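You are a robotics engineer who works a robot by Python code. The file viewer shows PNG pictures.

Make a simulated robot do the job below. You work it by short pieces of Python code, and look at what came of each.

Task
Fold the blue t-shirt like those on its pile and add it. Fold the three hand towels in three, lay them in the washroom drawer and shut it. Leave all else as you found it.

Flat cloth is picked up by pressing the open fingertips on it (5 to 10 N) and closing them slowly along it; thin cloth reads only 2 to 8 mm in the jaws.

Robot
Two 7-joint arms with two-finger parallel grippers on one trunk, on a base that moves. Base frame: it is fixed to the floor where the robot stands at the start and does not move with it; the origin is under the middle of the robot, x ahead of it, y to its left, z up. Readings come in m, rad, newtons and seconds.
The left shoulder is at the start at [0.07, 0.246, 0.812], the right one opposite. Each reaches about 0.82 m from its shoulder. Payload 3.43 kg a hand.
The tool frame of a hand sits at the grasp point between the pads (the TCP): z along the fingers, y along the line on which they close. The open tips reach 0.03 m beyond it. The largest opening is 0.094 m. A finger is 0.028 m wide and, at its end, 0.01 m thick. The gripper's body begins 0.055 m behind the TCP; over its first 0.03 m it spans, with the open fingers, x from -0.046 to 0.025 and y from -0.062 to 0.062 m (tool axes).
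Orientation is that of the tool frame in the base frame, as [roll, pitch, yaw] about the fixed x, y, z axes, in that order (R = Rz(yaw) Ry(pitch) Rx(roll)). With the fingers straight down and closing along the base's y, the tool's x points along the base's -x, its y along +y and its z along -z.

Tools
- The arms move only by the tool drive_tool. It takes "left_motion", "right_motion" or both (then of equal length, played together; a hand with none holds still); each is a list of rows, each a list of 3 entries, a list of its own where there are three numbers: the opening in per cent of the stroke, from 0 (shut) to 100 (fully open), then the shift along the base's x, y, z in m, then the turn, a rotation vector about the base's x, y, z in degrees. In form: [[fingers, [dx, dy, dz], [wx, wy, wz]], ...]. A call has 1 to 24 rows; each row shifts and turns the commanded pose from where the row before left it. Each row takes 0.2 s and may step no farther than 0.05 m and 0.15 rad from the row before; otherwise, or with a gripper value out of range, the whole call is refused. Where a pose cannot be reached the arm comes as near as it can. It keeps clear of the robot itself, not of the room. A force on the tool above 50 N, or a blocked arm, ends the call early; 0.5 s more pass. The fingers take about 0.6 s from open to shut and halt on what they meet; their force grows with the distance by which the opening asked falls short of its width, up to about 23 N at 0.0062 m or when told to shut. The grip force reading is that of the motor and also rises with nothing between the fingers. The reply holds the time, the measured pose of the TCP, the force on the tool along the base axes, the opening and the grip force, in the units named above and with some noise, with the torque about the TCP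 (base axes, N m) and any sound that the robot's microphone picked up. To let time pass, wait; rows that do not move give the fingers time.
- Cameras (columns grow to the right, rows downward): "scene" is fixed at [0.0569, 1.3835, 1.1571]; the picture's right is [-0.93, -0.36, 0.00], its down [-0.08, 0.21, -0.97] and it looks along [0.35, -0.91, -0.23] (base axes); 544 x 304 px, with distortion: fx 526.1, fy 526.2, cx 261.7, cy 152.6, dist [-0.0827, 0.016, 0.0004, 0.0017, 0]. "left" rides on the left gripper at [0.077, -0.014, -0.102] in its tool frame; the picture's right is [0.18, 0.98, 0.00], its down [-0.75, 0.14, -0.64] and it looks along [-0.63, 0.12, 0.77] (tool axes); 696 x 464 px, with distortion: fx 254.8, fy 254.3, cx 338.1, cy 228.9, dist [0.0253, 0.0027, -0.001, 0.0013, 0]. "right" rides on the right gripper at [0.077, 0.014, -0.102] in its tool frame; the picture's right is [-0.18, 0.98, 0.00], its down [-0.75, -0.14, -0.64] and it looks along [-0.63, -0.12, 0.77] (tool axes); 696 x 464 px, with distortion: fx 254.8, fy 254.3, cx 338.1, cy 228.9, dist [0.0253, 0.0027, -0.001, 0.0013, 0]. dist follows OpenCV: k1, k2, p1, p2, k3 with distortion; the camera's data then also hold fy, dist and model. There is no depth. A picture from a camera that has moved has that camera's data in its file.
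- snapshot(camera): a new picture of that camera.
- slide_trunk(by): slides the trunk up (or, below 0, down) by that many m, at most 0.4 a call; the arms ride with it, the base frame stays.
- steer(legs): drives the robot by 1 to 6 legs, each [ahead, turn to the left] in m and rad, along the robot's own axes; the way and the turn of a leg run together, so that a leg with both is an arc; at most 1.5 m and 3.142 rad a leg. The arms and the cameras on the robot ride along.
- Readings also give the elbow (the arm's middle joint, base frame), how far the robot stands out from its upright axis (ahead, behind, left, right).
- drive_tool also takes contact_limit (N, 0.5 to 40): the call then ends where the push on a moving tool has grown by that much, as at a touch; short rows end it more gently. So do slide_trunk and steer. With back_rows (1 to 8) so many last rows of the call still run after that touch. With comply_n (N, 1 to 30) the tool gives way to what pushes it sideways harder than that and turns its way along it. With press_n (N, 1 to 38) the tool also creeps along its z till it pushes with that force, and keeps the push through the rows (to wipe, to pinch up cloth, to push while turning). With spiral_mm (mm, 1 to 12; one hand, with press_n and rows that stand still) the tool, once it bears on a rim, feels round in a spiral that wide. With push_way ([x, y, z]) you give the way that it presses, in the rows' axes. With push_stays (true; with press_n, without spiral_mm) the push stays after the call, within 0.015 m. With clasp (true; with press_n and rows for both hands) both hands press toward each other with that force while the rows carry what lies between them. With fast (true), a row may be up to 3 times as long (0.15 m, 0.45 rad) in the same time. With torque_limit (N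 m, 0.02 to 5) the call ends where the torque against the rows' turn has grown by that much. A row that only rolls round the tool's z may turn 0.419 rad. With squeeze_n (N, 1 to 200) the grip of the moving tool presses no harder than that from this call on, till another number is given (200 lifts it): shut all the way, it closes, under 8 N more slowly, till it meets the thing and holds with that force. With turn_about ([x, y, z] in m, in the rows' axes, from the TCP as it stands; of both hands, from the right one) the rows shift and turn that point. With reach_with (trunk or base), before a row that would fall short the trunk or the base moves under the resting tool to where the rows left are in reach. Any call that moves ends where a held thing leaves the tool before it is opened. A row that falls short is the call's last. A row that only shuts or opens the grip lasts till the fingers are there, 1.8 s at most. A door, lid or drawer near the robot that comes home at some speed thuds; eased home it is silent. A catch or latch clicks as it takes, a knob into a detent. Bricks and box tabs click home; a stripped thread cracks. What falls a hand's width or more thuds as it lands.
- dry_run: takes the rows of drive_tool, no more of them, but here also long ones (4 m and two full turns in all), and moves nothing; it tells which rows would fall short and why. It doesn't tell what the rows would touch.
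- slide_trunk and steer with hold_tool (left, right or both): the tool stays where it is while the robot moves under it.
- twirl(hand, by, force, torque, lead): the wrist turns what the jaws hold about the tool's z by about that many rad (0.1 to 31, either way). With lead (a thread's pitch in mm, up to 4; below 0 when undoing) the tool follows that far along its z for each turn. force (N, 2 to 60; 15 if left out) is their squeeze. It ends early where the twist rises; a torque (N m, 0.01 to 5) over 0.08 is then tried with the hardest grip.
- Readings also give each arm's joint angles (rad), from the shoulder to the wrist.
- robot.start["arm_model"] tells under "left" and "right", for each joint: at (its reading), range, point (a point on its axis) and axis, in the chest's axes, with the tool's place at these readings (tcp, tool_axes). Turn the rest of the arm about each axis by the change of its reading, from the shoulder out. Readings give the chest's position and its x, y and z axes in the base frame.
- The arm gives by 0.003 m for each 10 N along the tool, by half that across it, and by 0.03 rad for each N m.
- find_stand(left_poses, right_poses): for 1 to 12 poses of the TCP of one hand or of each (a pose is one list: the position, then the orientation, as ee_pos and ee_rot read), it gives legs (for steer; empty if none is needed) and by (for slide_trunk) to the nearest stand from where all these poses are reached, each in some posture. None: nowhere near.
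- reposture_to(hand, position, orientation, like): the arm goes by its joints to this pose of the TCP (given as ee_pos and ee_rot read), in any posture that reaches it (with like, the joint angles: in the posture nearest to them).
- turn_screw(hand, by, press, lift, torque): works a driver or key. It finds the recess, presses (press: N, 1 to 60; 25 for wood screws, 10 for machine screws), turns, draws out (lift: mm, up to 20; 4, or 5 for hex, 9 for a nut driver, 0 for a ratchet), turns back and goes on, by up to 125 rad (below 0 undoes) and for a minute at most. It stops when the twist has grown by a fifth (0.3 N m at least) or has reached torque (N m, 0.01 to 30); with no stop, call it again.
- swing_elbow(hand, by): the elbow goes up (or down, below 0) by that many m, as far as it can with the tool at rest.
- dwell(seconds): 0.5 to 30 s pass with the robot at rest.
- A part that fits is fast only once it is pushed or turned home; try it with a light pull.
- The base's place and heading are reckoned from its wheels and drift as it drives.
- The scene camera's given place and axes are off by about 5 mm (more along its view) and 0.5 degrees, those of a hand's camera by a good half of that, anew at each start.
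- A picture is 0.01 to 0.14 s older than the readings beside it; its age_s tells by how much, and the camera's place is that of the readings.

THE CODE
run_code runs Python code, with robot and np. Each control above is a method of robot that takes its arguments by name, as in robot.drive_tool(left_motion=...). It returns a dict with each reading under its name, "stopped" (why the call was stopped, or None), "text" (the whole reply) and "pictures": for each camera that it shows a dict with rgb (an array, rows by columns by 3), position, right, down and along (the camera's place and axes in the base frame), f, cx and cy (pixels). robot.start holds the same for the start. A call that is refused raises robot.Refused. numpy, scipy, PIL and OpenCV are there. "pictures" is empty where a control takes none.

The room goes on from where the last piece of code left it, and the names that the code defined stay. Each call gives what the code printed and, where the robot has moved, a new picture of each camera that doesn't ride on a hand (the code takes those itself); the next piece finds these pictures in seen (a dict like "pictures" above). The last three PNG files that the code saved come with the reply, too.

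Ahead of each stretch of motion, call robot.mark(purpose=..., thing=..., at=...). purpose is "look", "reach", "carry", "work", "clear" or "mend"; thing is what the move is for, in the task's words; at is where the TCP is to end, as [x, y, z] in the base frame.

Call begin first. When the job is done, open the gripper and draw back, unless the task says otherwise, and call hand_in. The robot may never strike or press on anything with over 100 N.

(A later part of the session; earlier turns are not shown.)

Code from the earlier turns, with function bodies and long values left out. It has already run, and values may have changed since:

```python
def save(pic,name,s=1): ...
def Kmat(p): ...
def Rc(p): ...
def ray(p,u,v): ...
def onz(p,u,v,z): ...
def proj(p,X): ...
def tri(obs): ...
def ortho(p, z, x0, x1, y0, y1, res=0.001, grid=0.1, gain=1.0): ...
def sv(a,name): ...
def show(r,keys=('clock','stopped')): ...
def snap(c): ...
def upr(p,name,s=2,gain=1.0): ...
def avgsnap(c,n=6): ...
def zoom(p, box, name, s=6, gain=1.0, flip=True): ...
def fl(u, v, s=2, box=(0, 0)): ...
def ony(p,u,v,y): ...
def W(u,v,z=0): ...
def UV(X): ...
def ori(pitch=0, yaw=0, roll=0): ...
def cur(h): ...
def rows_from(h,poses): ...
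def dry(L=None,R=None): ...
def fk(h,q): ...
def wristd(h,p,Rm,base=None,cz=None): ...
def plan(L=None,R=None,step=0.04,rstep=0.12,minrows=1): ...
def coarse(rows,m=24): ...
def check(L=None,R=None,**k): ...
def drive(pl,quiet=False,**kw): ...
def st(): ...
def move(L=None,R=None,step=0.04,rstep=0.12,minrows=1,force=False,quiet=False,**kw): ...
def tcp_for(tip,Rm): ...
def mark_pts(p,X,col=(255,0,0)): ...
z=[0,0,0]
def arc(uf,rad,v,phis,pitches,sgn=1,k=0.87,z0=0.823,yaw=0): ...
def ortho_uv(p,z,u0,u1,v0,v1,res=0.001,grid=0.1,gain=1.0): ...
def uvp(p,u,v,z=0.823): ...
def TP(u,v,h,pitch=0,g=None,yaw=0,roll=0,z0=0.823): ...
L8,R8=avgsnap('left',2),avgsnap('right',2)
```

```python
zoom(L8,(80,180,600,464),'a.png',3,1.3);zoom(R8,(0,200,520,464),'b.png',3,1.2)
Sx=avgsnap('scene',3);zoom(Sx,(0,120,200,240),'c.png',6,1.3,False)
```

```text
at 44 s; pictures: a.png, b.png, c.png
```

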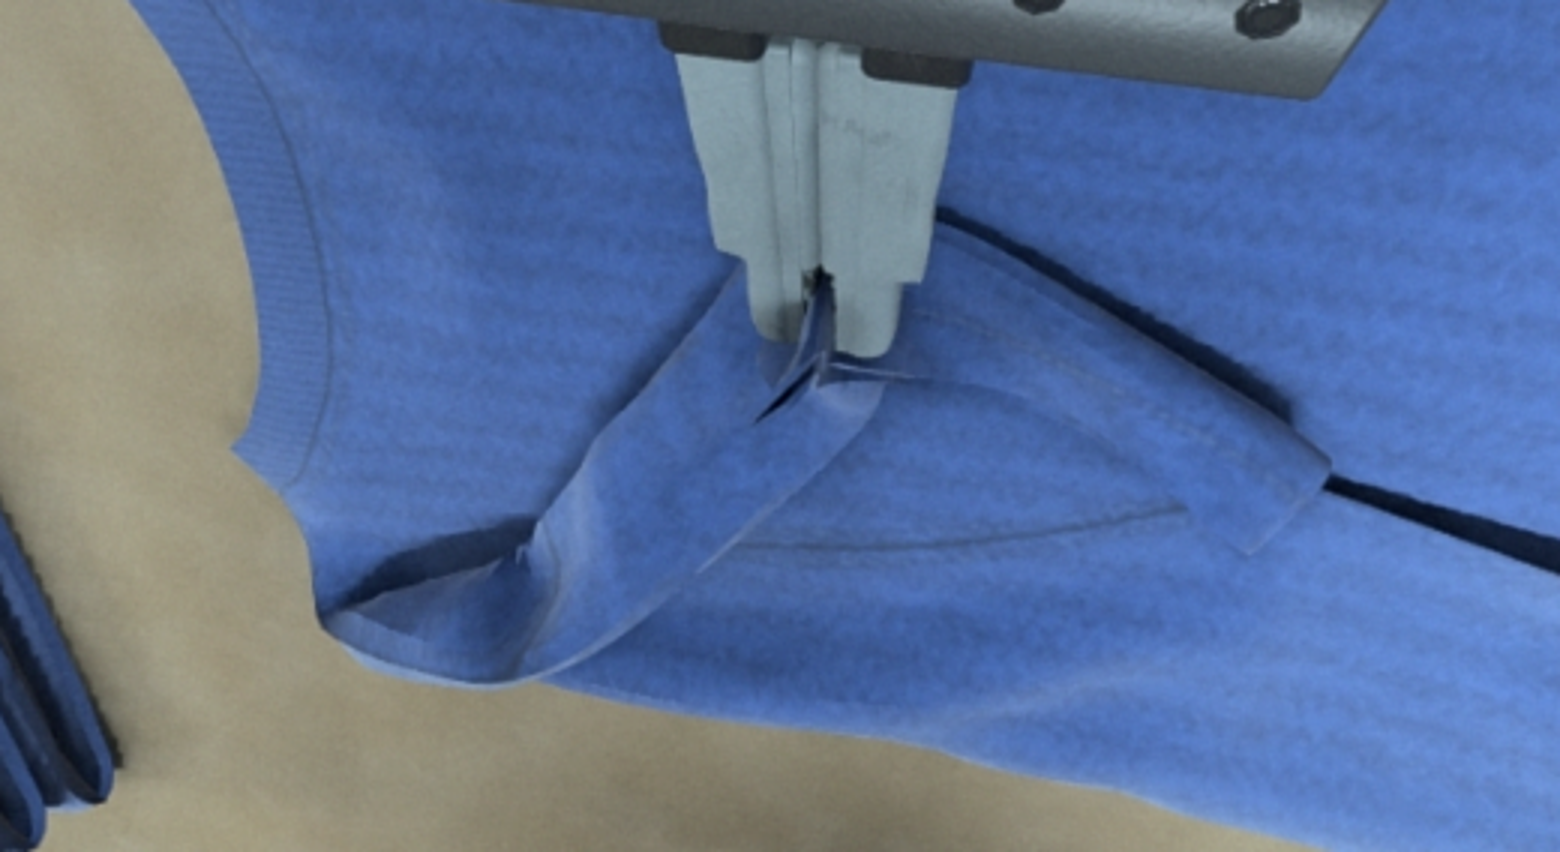

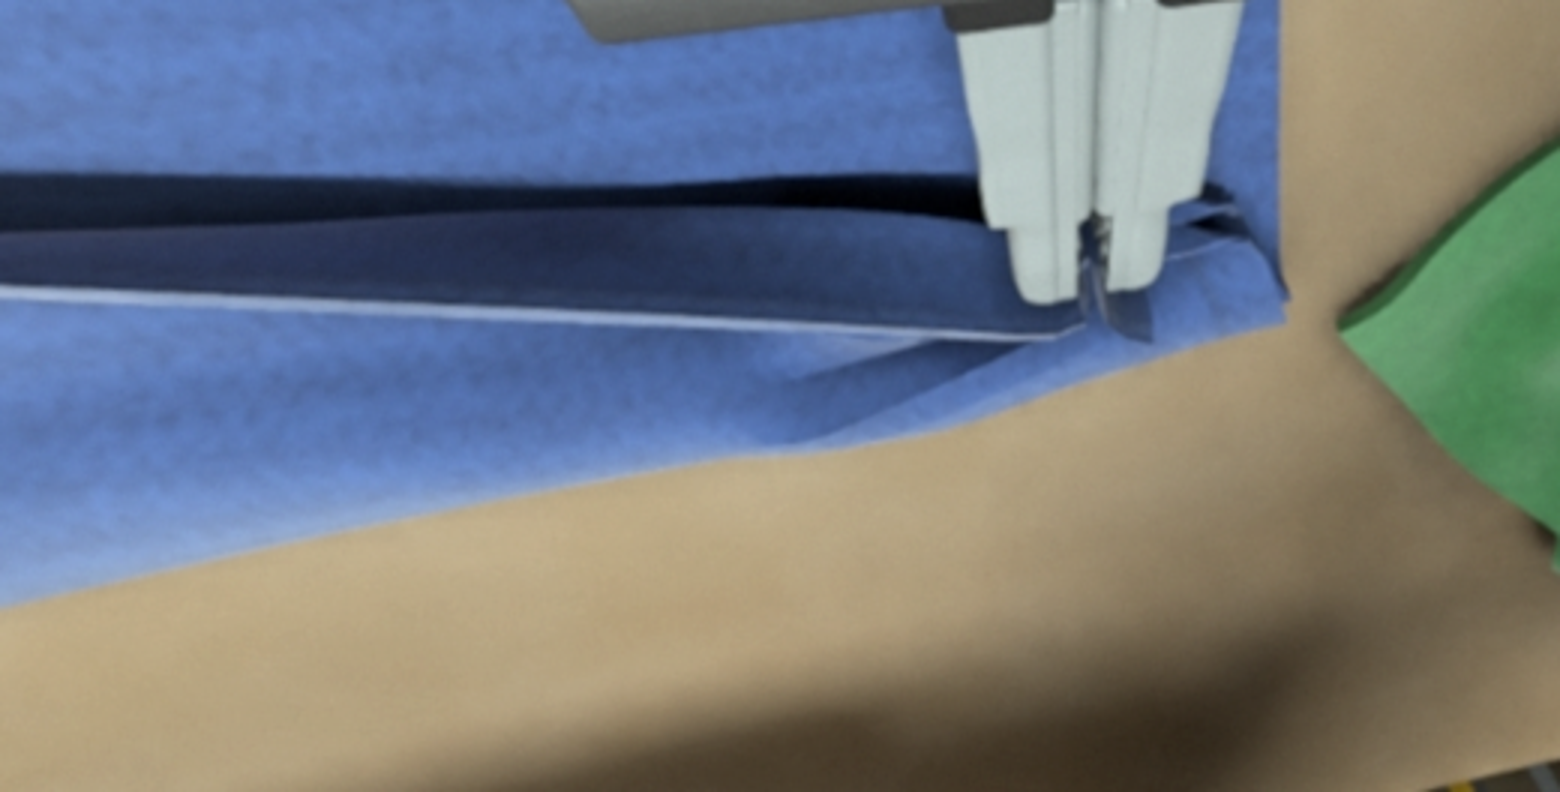

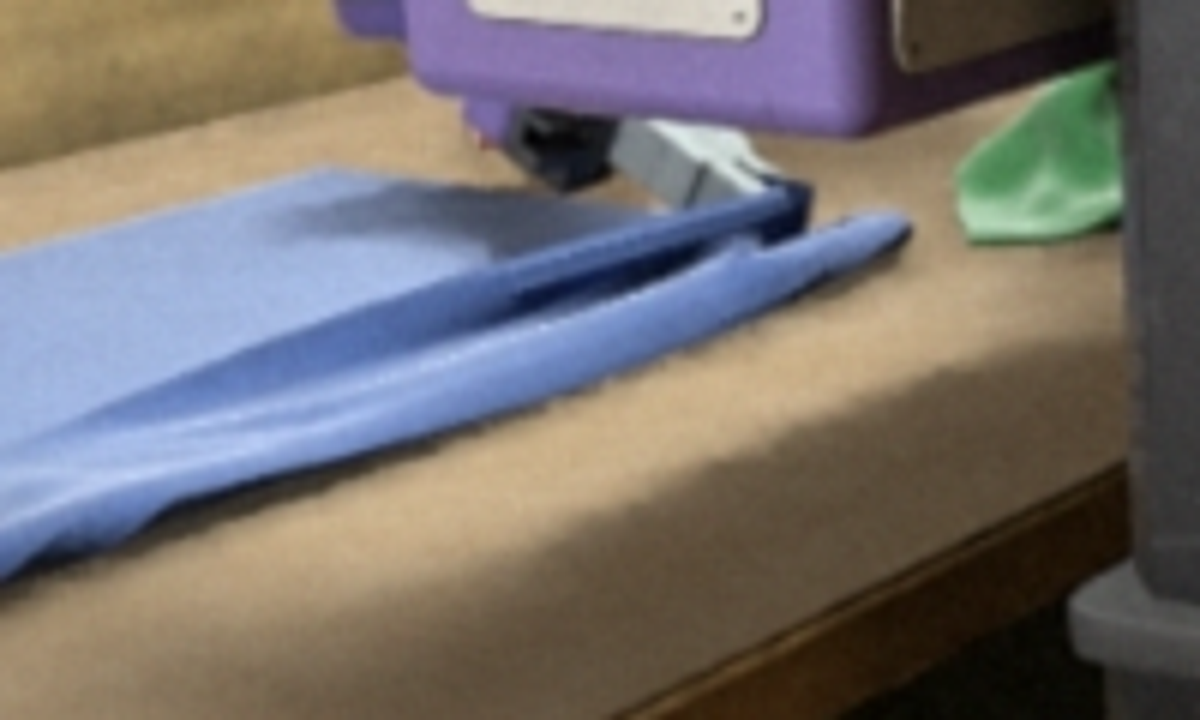

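```python
r=move([TP(0.412,0.512,0.034,-72)],[TP(0.288,0.04,0.032,-72)],step=0.012,quiet=True)
L8,R8=avgsnap('left',2),avgsnap('right',2)
zoom(L8,(80,180,600,464),'a.png',2,1.3)
robot.mark(purpose='clear',thing='blue t-shirt: near side',at=list(W(0.48,0.51,0.88)))
r=drive({'left':[[14,z,z]]*2,'right':[[14,z,z]]*2},quiet=True)
r=move([TP(0.45,0.512,0.032,-70,14),TP(0.49,0.512,0.06,-50,40)],[TP(0.33,0.04,0.03,-70,14),TP(0.38,0.04,0.06,-50,40)],step=0.015)
L8,R8=avgsnap('left',2),avgsnap('right',2)
upr(L8,'b.png',2,1.3);upr(R8,'c.png',2,1.2)
```

```text
Traceback (most recent call last):
  File "code22", line 2, in <module>
    r=move([TP(0.412,0.512,0.034,-72)],[TP(0.288,0.04,0.032,-72)],step=0.012,quiet=True)
  File "code11", line 64, in move
    if not t.startswith('every row is in reach'): raise RuntimeError(t)
                                                  ^^^^^^^^^^^^^^^^^^^^^
RuntimeError: left hand would fall short: row 4 (row 4: joint 6 at its end (1 is at the shoulder); short by 0.008 m and 0.035 rad; no clear posture reaches the last pose from here; it does with the base 0.1 m ahead and 0.0 to the left; it does with the tool turned by [-0.017, -0.262, 0.0] rad about the base axes; with reach_with the robot looks for a place from which the rows are in reach)
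at 44 s; pictures: scene
```

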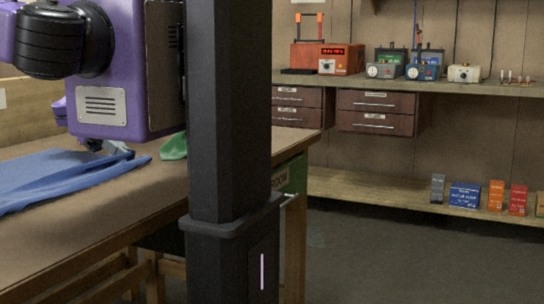

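```python
r=move([TP(0.412,0.512,0.024,-60)],[TP(0.288,0.04,0.032,-72)],step=0.012,quiet=True)
L8,R8=avgsnap('left',2),avgsnap('right',2)
zoom(L8,(80,180,600,464),'a.png',2,1.3)
robot.mark(purpose='clear',thing='blue t-shirt: near side',at=list(W(0.50,0.51,0.9)))
r=drive({'left':[[14,z,z]]*2,'right':[[14,z,z]]*2},quiet=True)
r=move([TP(0.45,0.512,0.018,-48,14),TP(0.50,0.512,0.06,-28,40)],[TP(0.33,0.04,0.025,-66,14),TP(0.38,0.04,0.06,-42,40)],step=0.015)
L8,R8=avgsnap('left',2),avgsnap('right',2)
upr(L8,'b.png',2,1.3);upr(R8,'c.png',2,1.2)
```

```text
NOTE ["left joints allow a turn about the tool's z of: [4.538, -2.269]", "right joints allow a turn about the tool's z of: [2.443, -5.061]"]
NOTE ["left joints allow a turn about the tool's z of: [4.538, -2.269]", "right joints allow a turn about the tool's z of: [2.443, -5.061]"]
NOTE ["left joints allow a turn about the tool's z of: [4.712, -2.793]", "right joints allow a turn about the tool's z of: [2.618, -5.236]"]
t 47.8 stopped None
  left uv [0.5141 0.5115 0.9097] z-axis [-0.46 -0.   -0.89] F [0.6 1.2 0.8] w 0.038 gf 0.0 elb [0.31 0.5  1.25] q [ 2.06  0.04 -0.02  1.12  0.5  -1.71  0.49]
  right uv [0.4001 0.0409 0.9056] z-axis [-0.67 -0.   -0.74] F [ 1.3 -2.9  0.4] w 0.0376 gf 0.0 elb [ 0.3  -0.14  1.21] q [ 1.91  0.57  0.82  1.54 -0.08 -1.97  1.29]
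  base uv [-0.02  0.24] h 0.6 cz 1.1408
at 48 s; pictures: scene, a.png, b.png, c.png
```

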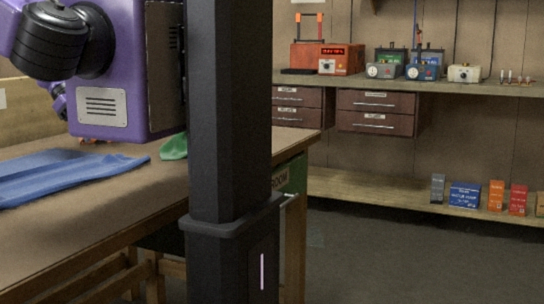

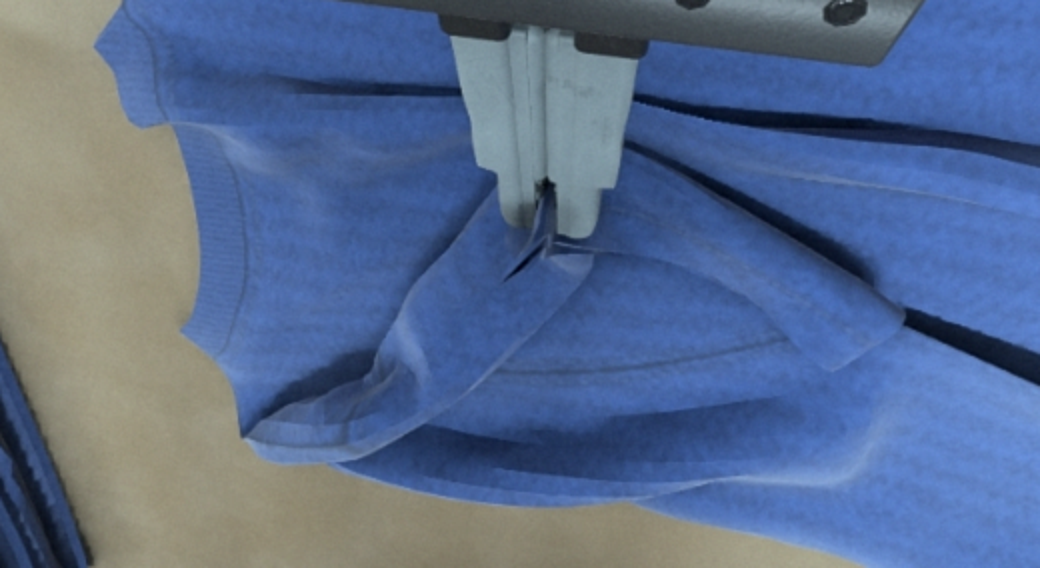

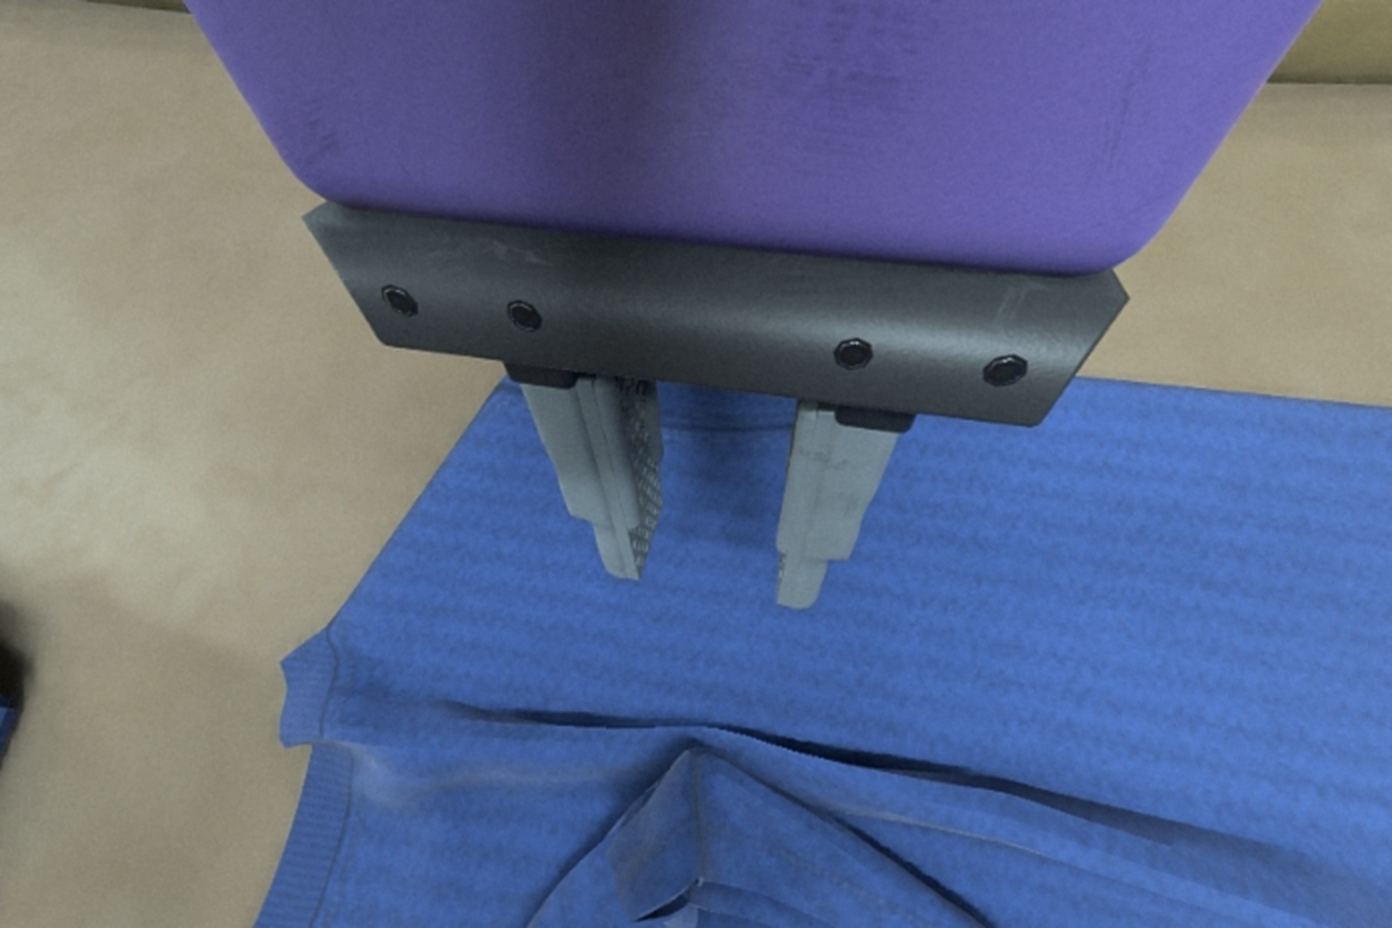

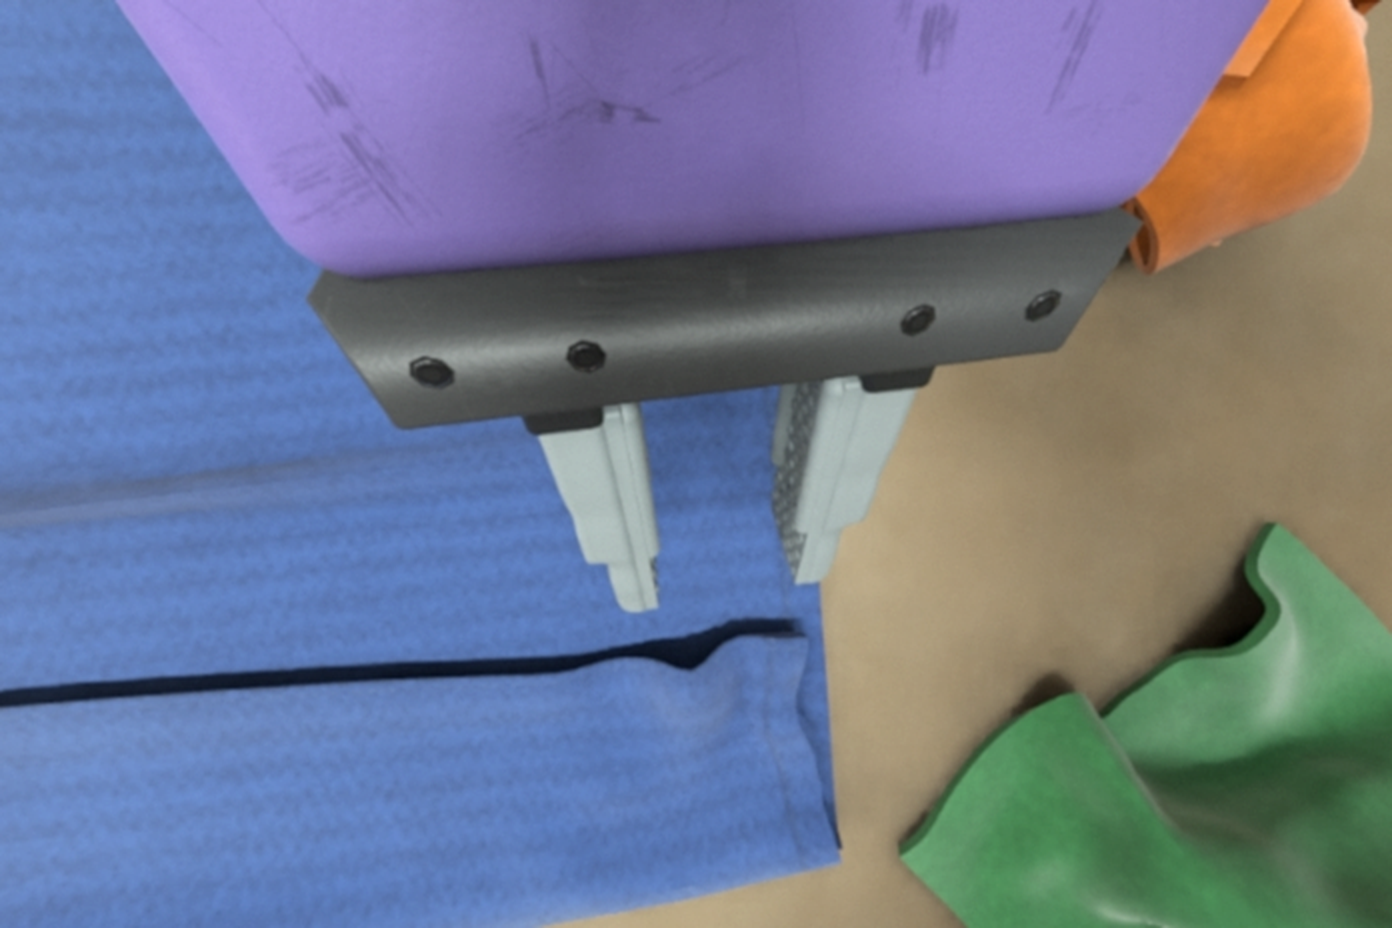

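```python
robot.mark(purpose='look',thing='blue t-shirt: pleat and near sleeve',at=list(W(0.47,0.51,1.05)))
r=move([TP(0.46,0.50,0.2,-20,54)],[TP(0.46,0.06,0.16,-15,54)])
L8,R8=avgsnap('left',3),avgsnap('right',3)
sv(ortho_uv(L8,0.826,0.1,0.8,0,0.9,0.0007,0.05,gain=1.3),'a.png');sv(ortho_uv(R8,0.824,0.1,0.8,-0.3,0.6,0.0008,0.05),'b.png')
Sx=avgsnap('scene',3);zoom(Sx,(0,120,200,240),'c.png',6,1.3,False)
```

```text
NOTE ["left joints allow a turn about the tool's z of: [5.061, -1.745]", "right joints allow a turn about the tool's z of: [2.618, -5.236]"]
t 49.2 stopped None
  left uv [0.4699 0.4998 1.0519] z-axis [-0.34 -0.   -0.94] F [0.  0.5 0.9] w 0.0509 gf 0.0 elb [0.23 0.49 1.37] q [ 2.56  0.02 -0.01  1.5   0.49 -1.69  0.49]
  right uv [0.4673 0.0589 1.0127] z-axis [-0.26  0.   -0.97] F [ 0.9 -1.2  0.6] w 0.0505 gf 0.1 elb [ 0.27 -0.16  1.27] q [ 2.16  0.62  0.94  1.62 -0.34 -1.82  1.33]
  base uv [-0.02  0.24] h 0.6 cz 1.1416
at 49 s; pictures: scene, a.png, b.png, c.png
```

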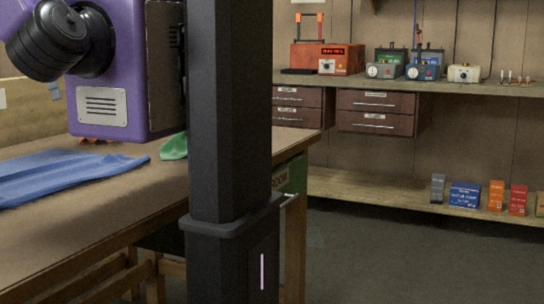

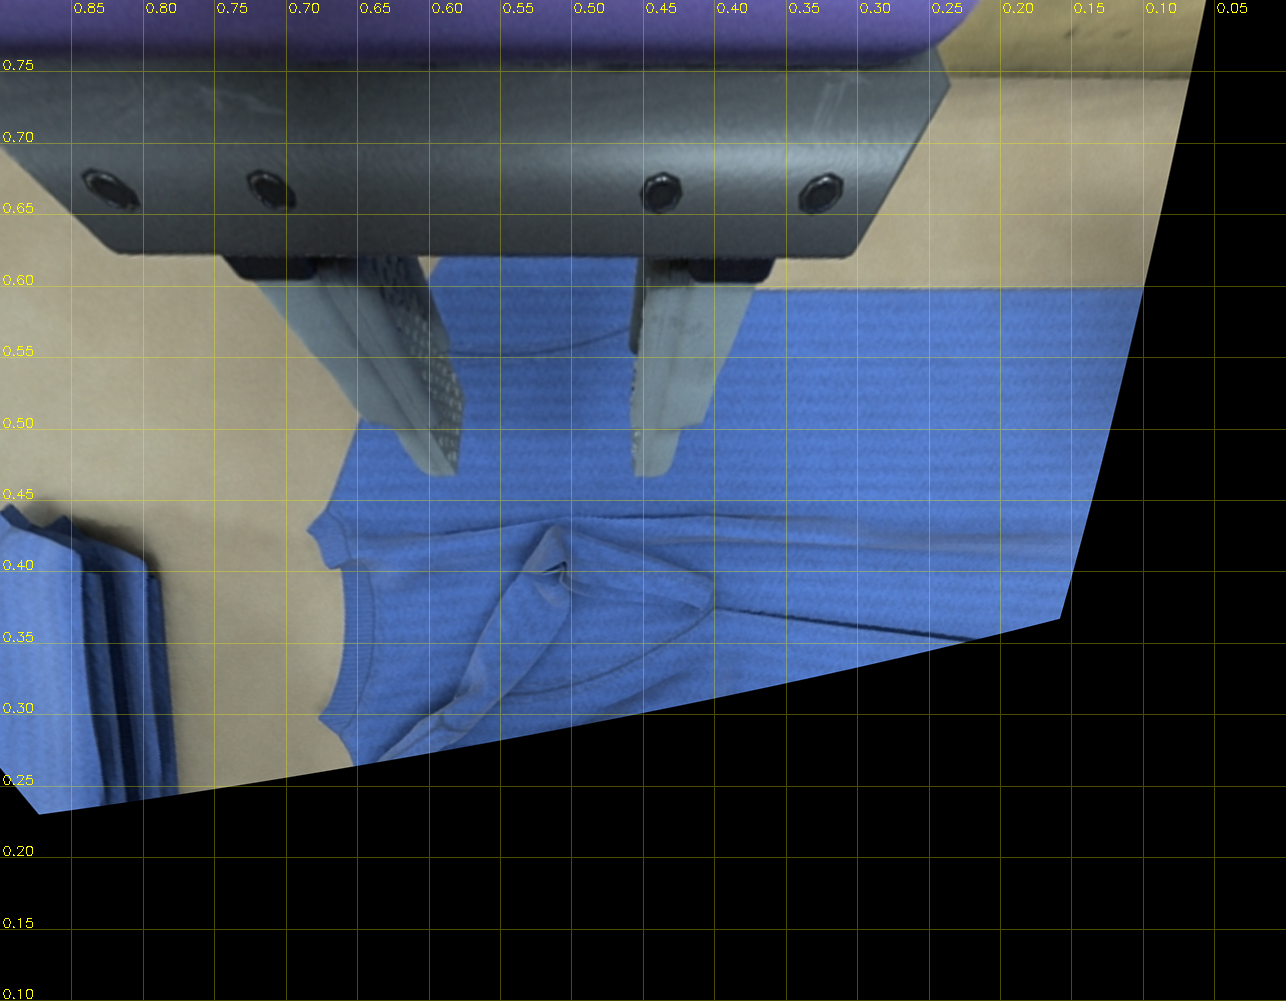

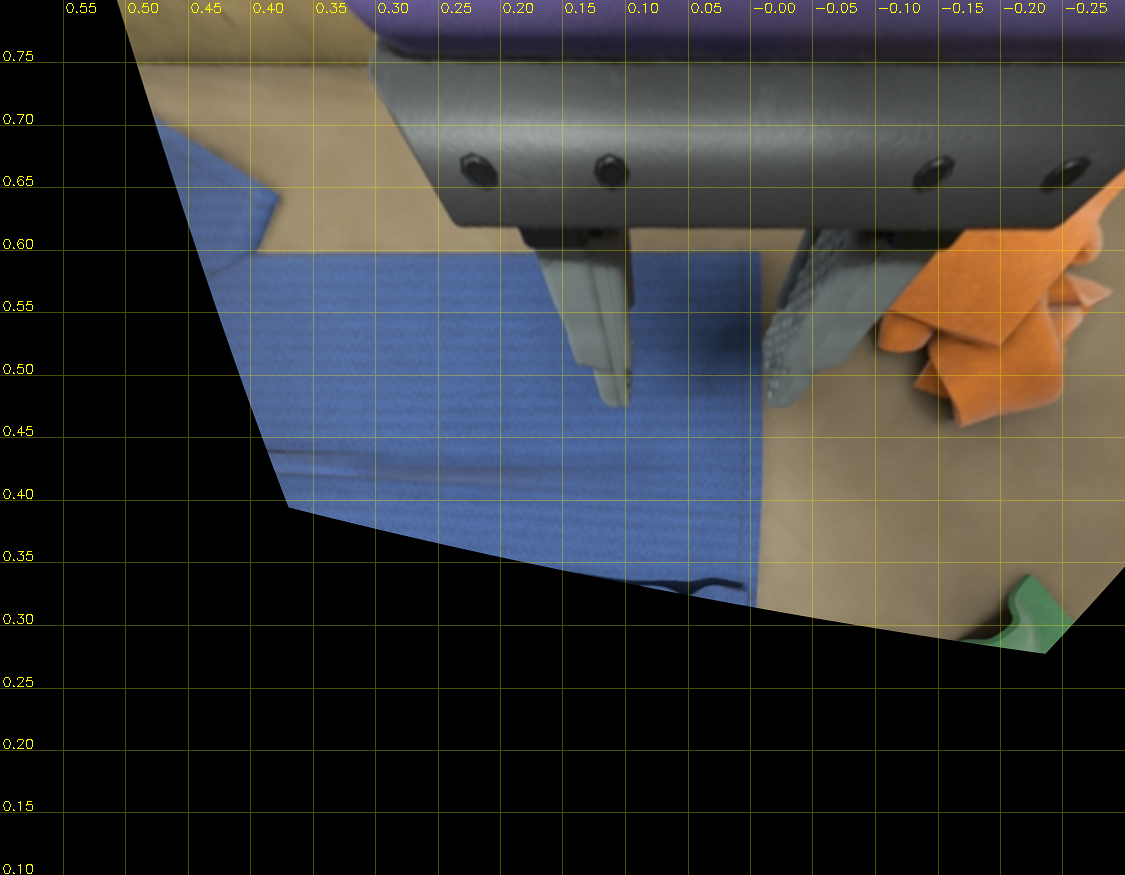

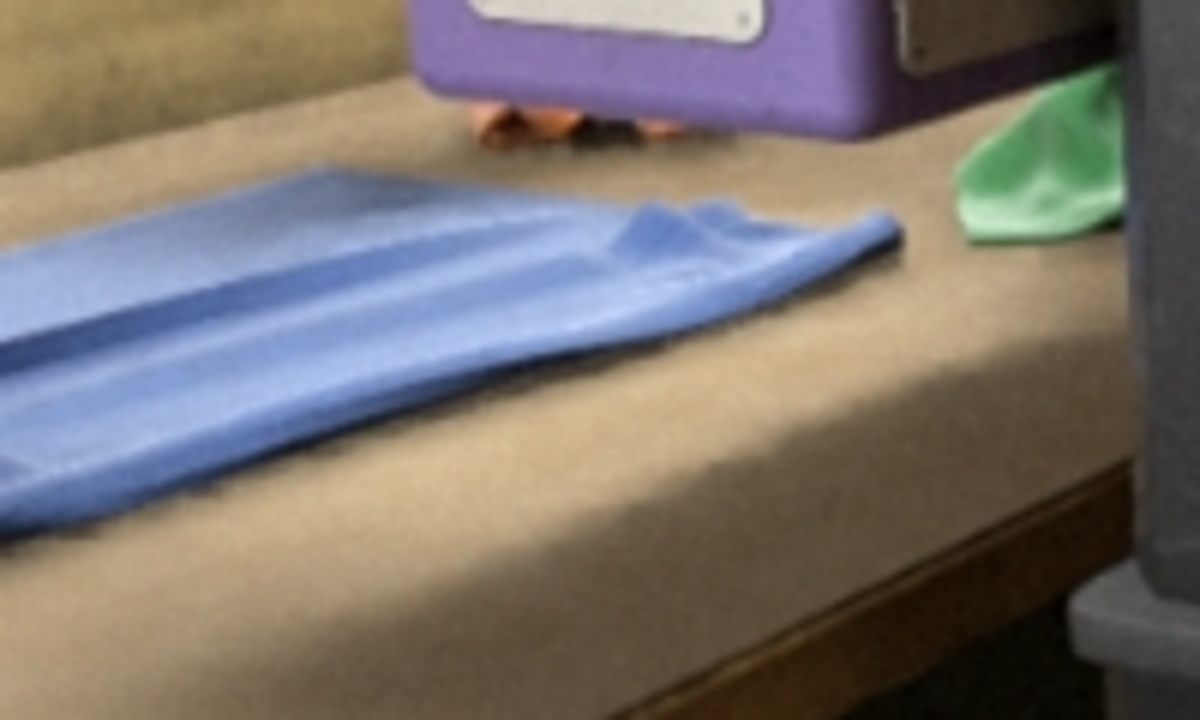

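```python
zoom(L8,(220,320,480,464),'a.png',6,1.5)
```

```text
at 49 s; pictures: a.png
```

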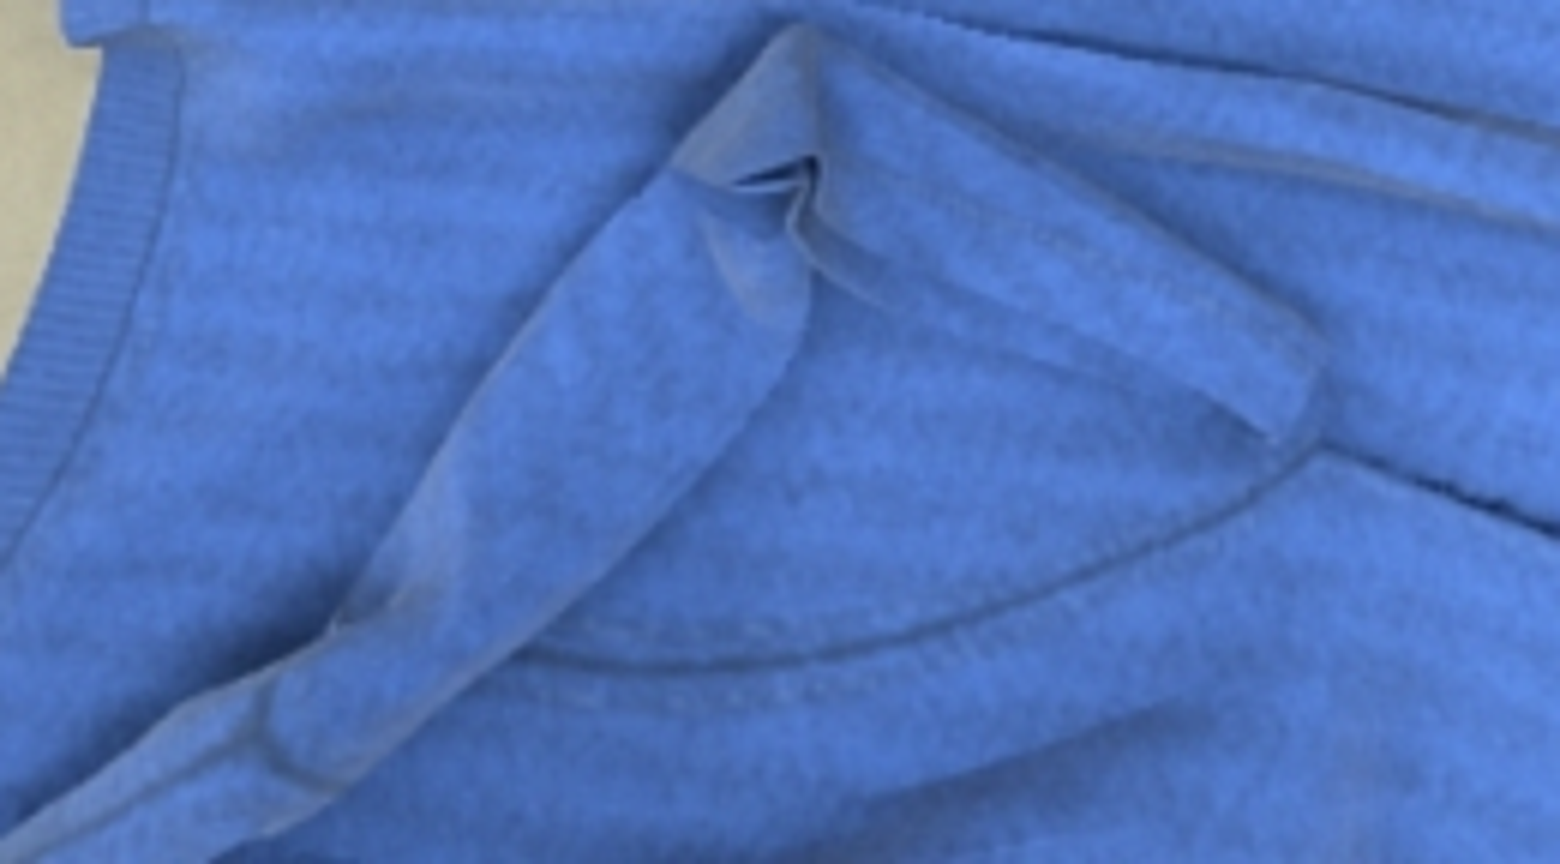

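```python
robot.mark(purpose='mend',thing='blue t-shirt: curled near sleeve tip',at=list(W(0.40,0.515,0.87)))
r=move([TP(0.395,0.515,0.07,10,45)],[TP(0.575,0.028,0.035,12,48)])
L9,R9=avgsnap('left',3),avgsnap('right',3)
zoom(L9,(220,240,480,400),'a.png',6,1.5);upr(R9,'b.png')
```

```text
NOTE ["left joints allow a turn about the tool's z of: [4.363, -2.443]", "right joints allow a turn about the tool's z of: [3.142, -4.189]"]
t 50.9 stopped None
  left uv [0.3901 0.5149 0.9219] z-axis [ 0.17  0.   -0.99] F [ 0.6 -0.7 -0.9] w 0.0441 gf 0.0 elb [0.18 0.5  1.4 ] q [ 2.74  0.05 -0.08  2.29  0.08 -0.33 -0.01]
  right uv [0.5683 0.0279 0.8863] z-axis [ 0.21 -0.   -0.98] F [-0.6  0.2  0. ] w 0.0445 gf 0.0 elb [ 0.29 -0.16  1.2 ] q [ 1.91  0.65  0.91  1.56 -1.13 -1.16  1.16]
  base uv [-0.02  0.24] h 0.6 cz 1.1415
at 51 s; pictures: scene, a.png, b.png
```

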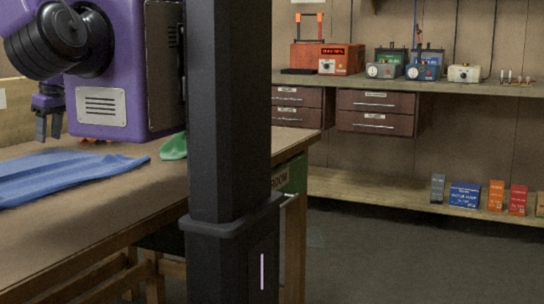

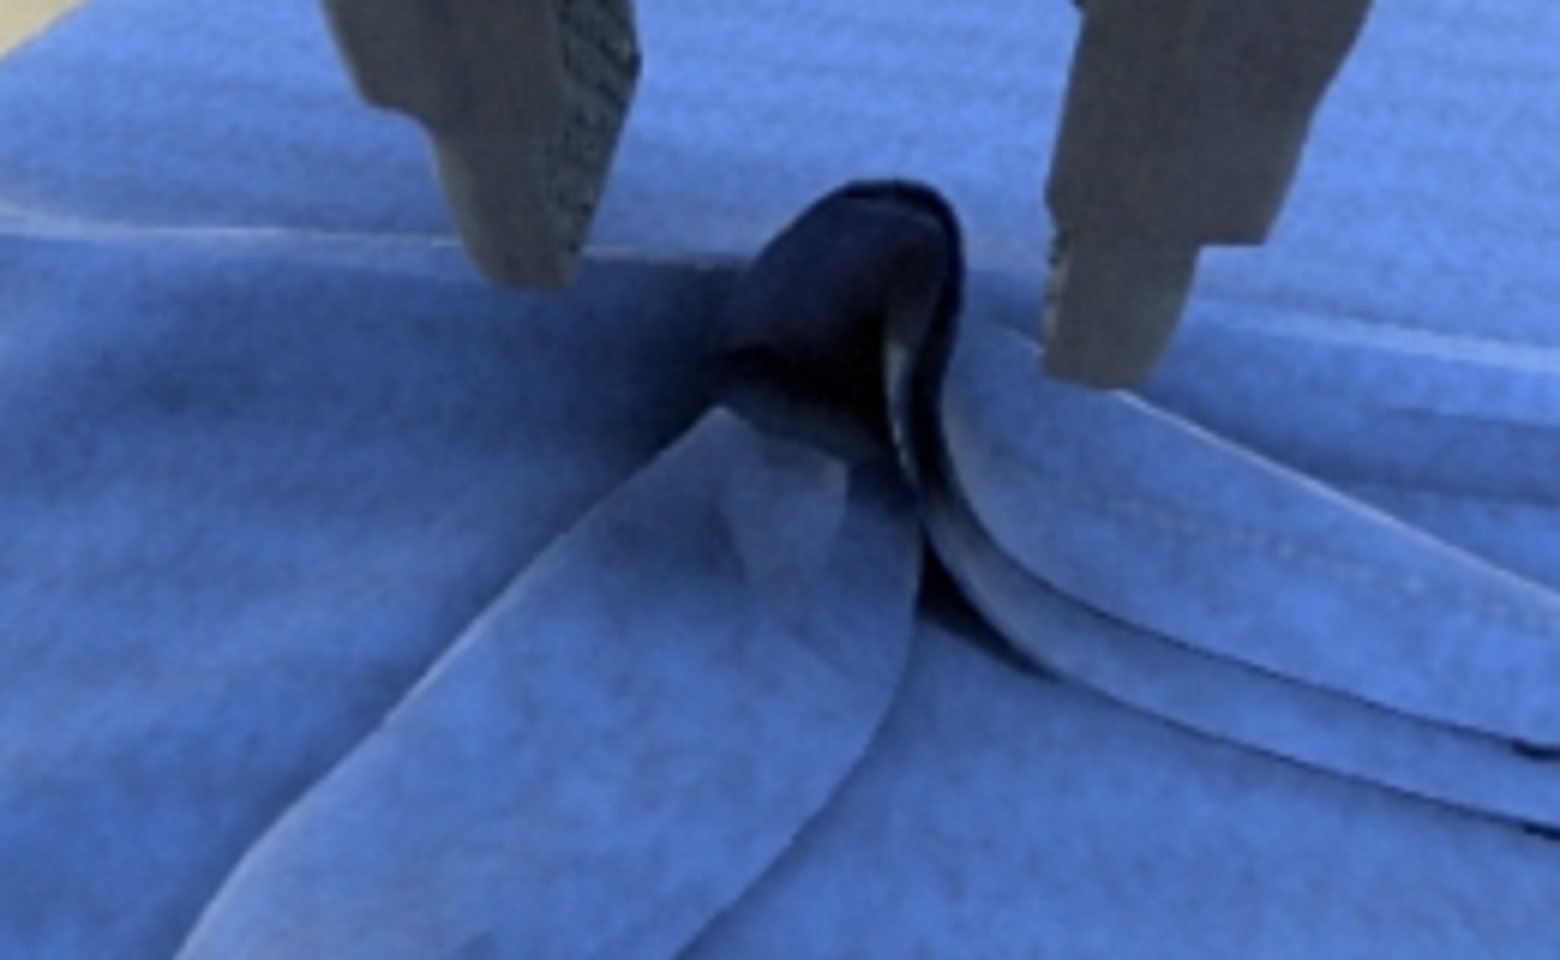

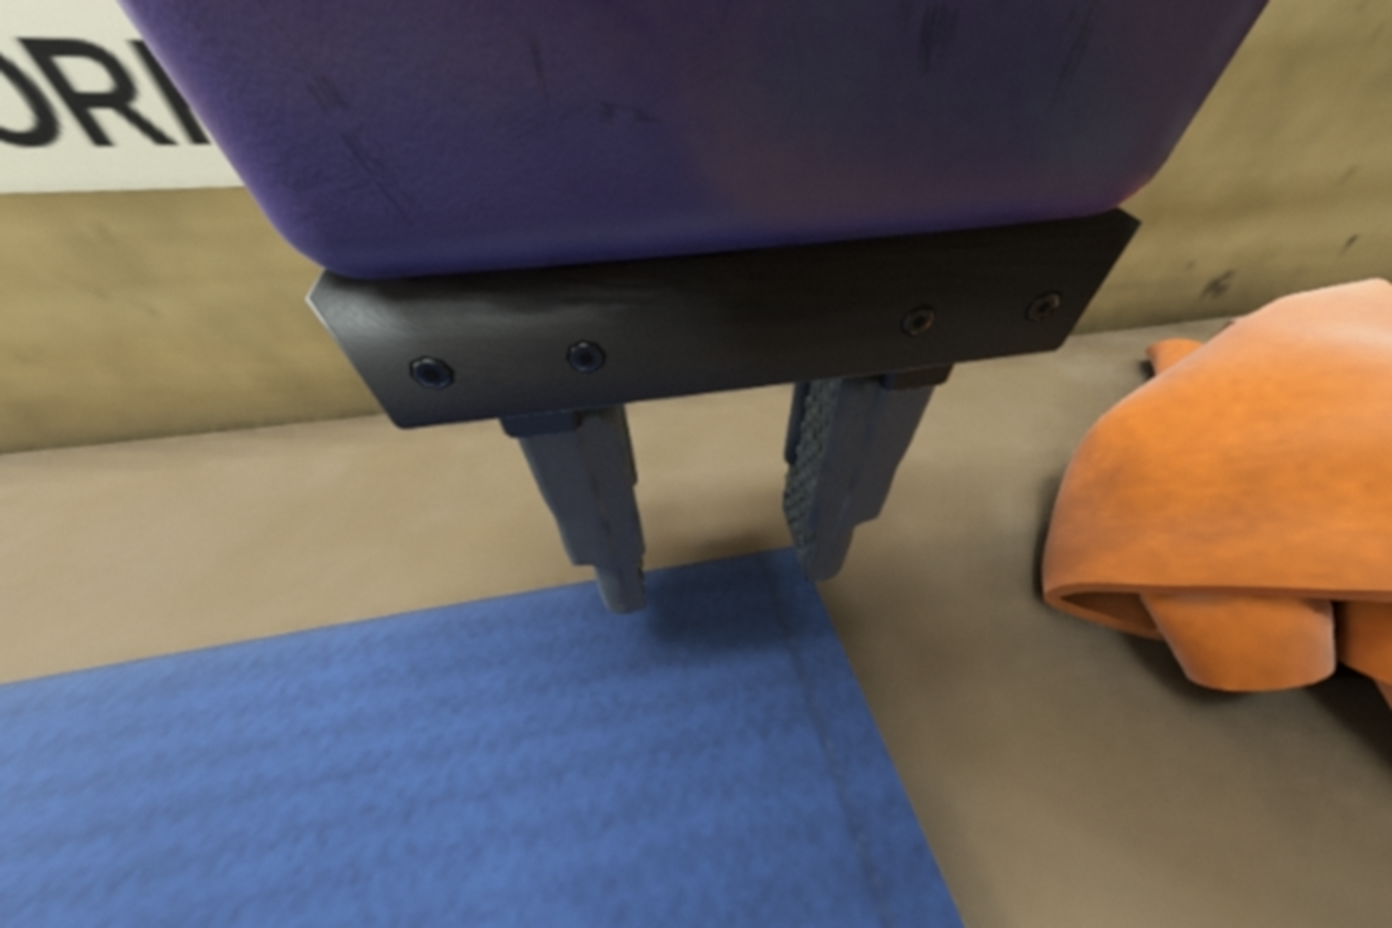

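```python
def triuv(obs):
    X,e=tri(obs);return UV(X).round(4),e
print('arch top',triuv([(L9,*fl(890,182,6,(220,240))),(L8,*fl(790,163,6,(220,320)))]))
print('tip',triuv([(L9,*fl(700,362,6,(220,240))),(L8,*fl(735,187,6,(220,320)))]))
print('band corner',triuv([(L9,*fl(720,405,6,(220,240))),(L8,*fl(672,165,6,(220,320)))]))
print('far hem corner',uvp(R9,797,548,0.821))
```

```text
arch top (array([0.4091, 0.5076, 0.8812]), [0.0018, 0.0018])
tip (array([0.4005, 0.5234, 0.8544]), [0.006, 0.006])
band corner (array([0.4021, 0.5296, 0.8435]), [0.002, 0.002])
far hem corner [ 0.6   -0.008]
at 51 s; pictures: none, as the robot has not moved
```

```python
r=move([TP(0.396,0.513,0.030,12,45)],step=0.02,quiet=True)
r=drive({'left':[[20,z,z],[0,z,z],[0,z,z]]},quiet=True)
print(r['left_gripper_width'])
L9=avgsnap('left',2);zoom(L9,(120,200,580,464),'a.png',3,1.5)
r=move([TP(0.42,0.517,0.055,-18),TP(0.452,0.52,0.05,-45)],step=0.015)
L9=avgsnap('left',2);zoom(L9,(120,200,580,464),'b.png',3,1.3)
```

```text
NOTE ["left joints allow a turn about the tool's z of: [4.363, -3.491]"]
NOTE ["left joints allow a turn about the tool's z of: [4.363, -3.491]"]
0.0042
NOTE ["left joints allow a turn about the tool's z of: [4.712, -2.443]"]
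t 56.2 stopped None
  left uv [0.4736 0.5201 0.8944] z-axis [-0.71 -0.01 -0.71] F [0.3 1.2 2.2] w 0.0042 gf 23.3 elb [0.33 0.51 1.21] q [ 1.92  0.07  0.    1.02  0.64 -2.08  0.67]
  right uv [0.5691 0.0286 0.8866] z-axis [ 0.21 -0.   -0.98] F [-0.3  0.2 -0.6] w 0.0445 gf 0.1 elb [ 0.29 -0.16  1.2 ] q [ 1.91  0.65  0.91  1.56 -1.13 -1.16  1.16]
  base uv [-0.02  0.24] h 0.6 cz 1.1415
at 56 s; pictures: scene, a.png, b.png
```

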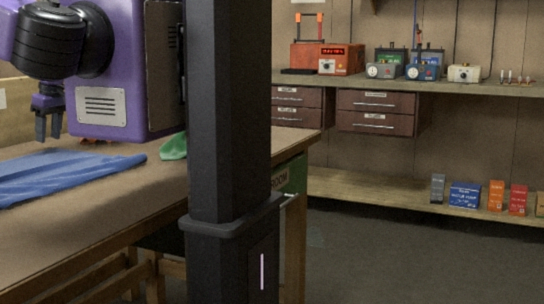

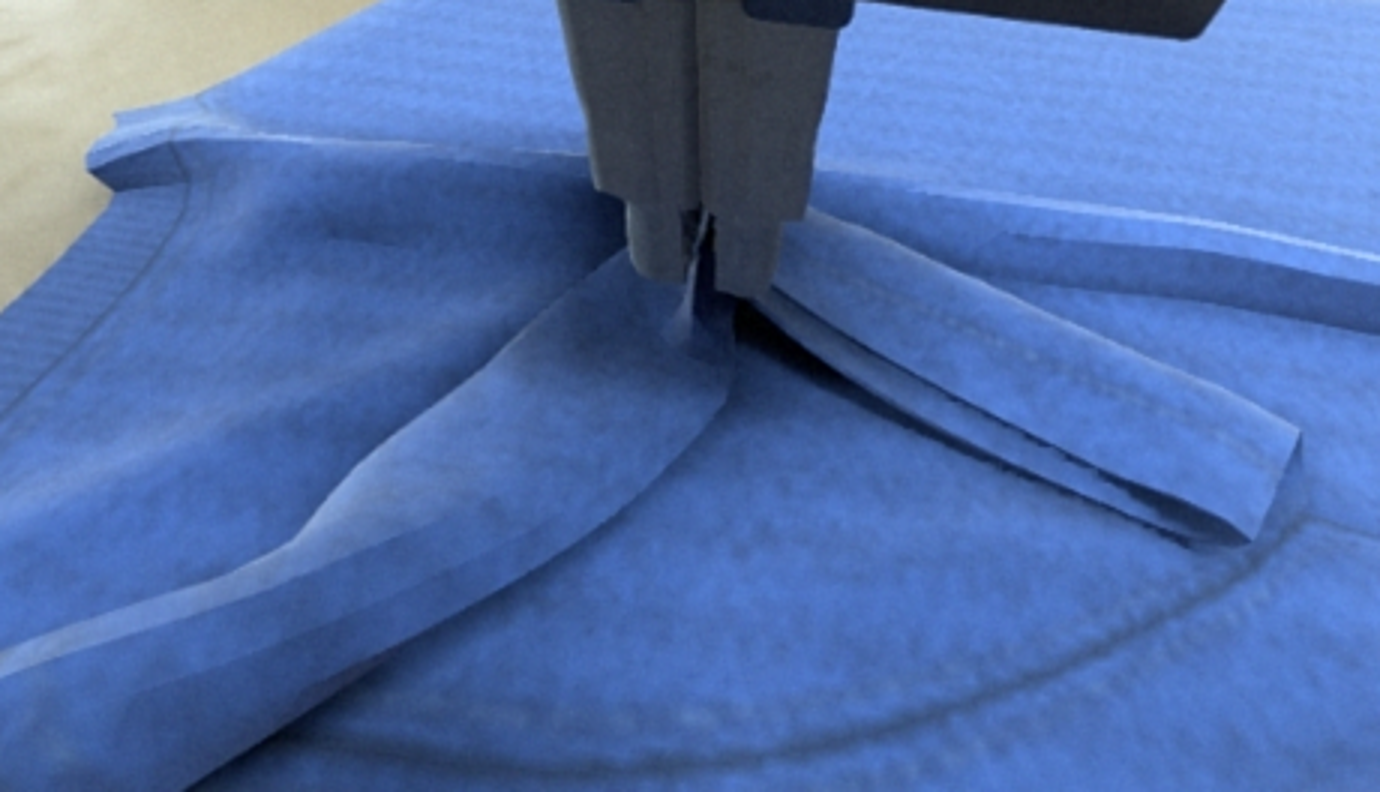

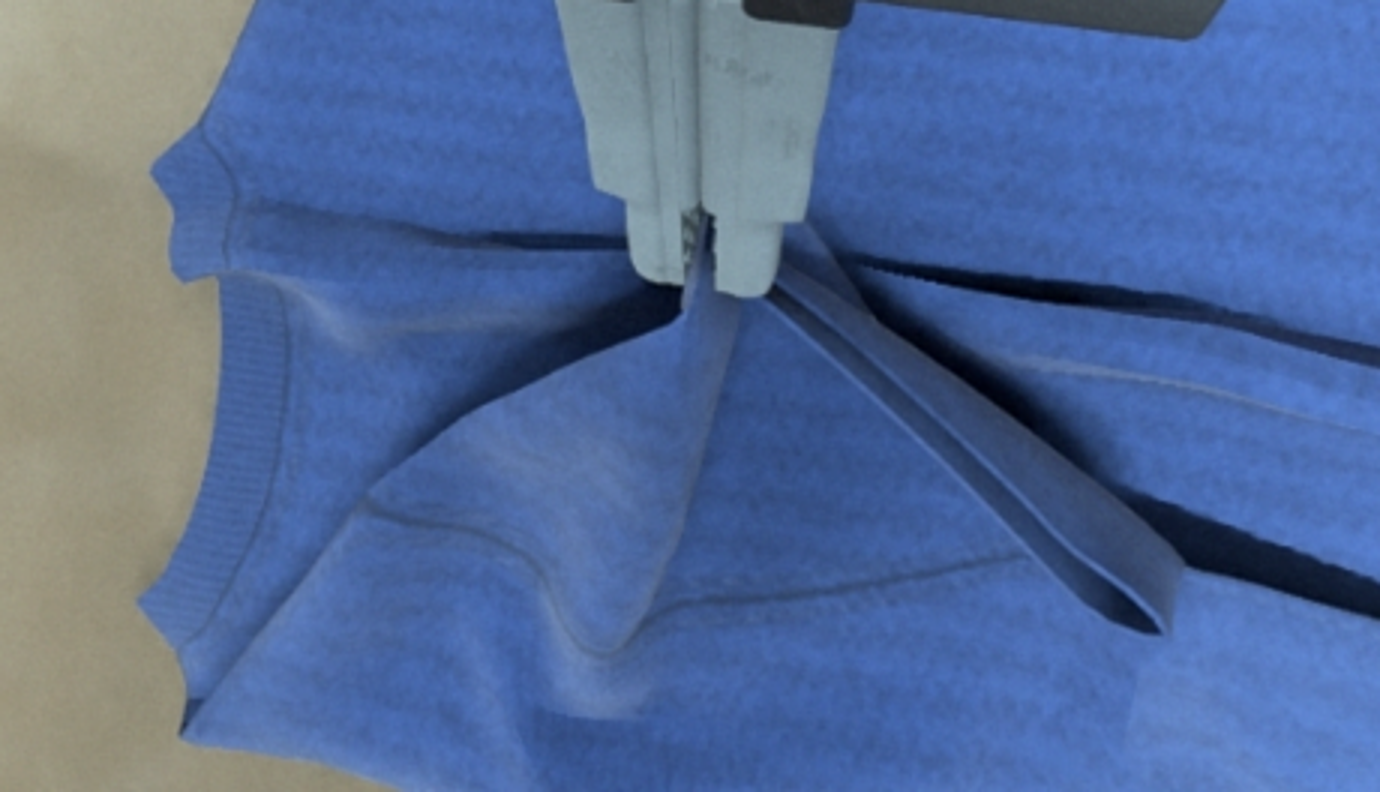

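```python
r=move([TP(0.465,0.523,0.042,-48)],step=0.01,quiet=True)
r=drive({'left':[[16,z,z]]*2},quiet=True)
r=move([TP(0.50,0.523,0.04,-38,16),TP(0.52,0.515,0.09,-22,43)],step=0.02)
L9=avgsnap('left',2);upr(L9,'a.png',2,1.3)
```

```text
NOTE ["left joints allow a turn about the tool's z of: [4.538, -2.269]"]
NOTE ["left joints allow a turn about the tool's z of: [4.538, -2.269]"]
NOTE ["left joints allow a turn about the tool's z of: [4.712, -2.793]"]
t 64.0 stopped None
  left uv [0.531  0.5154 0.9412] z-axis [-0.37 -0.   -0.93] F [0.3 0.1 1. ] w 0.0399 gf 0.0 elb [0.3  0.5  1.27] q [ 2.14  0.04 -0.03  1.14  0.49 -1.66  0.45]
  right uv [0.569  0.0284 0.8865] z-axis [ 0.21 -0.   -0.98] F [-0.2  0.5 -0.8] w 0.0445 gf 0.2 elb [ 0.29 -0.16  1.2 ] q [ 1.91  0.65  0.91  1.56 -1.13 -1.16  1.16]
  base uv [-0.02  0.24] h 0.6 cz 1.1415
at 64 s; pictures: scene, a.png
```

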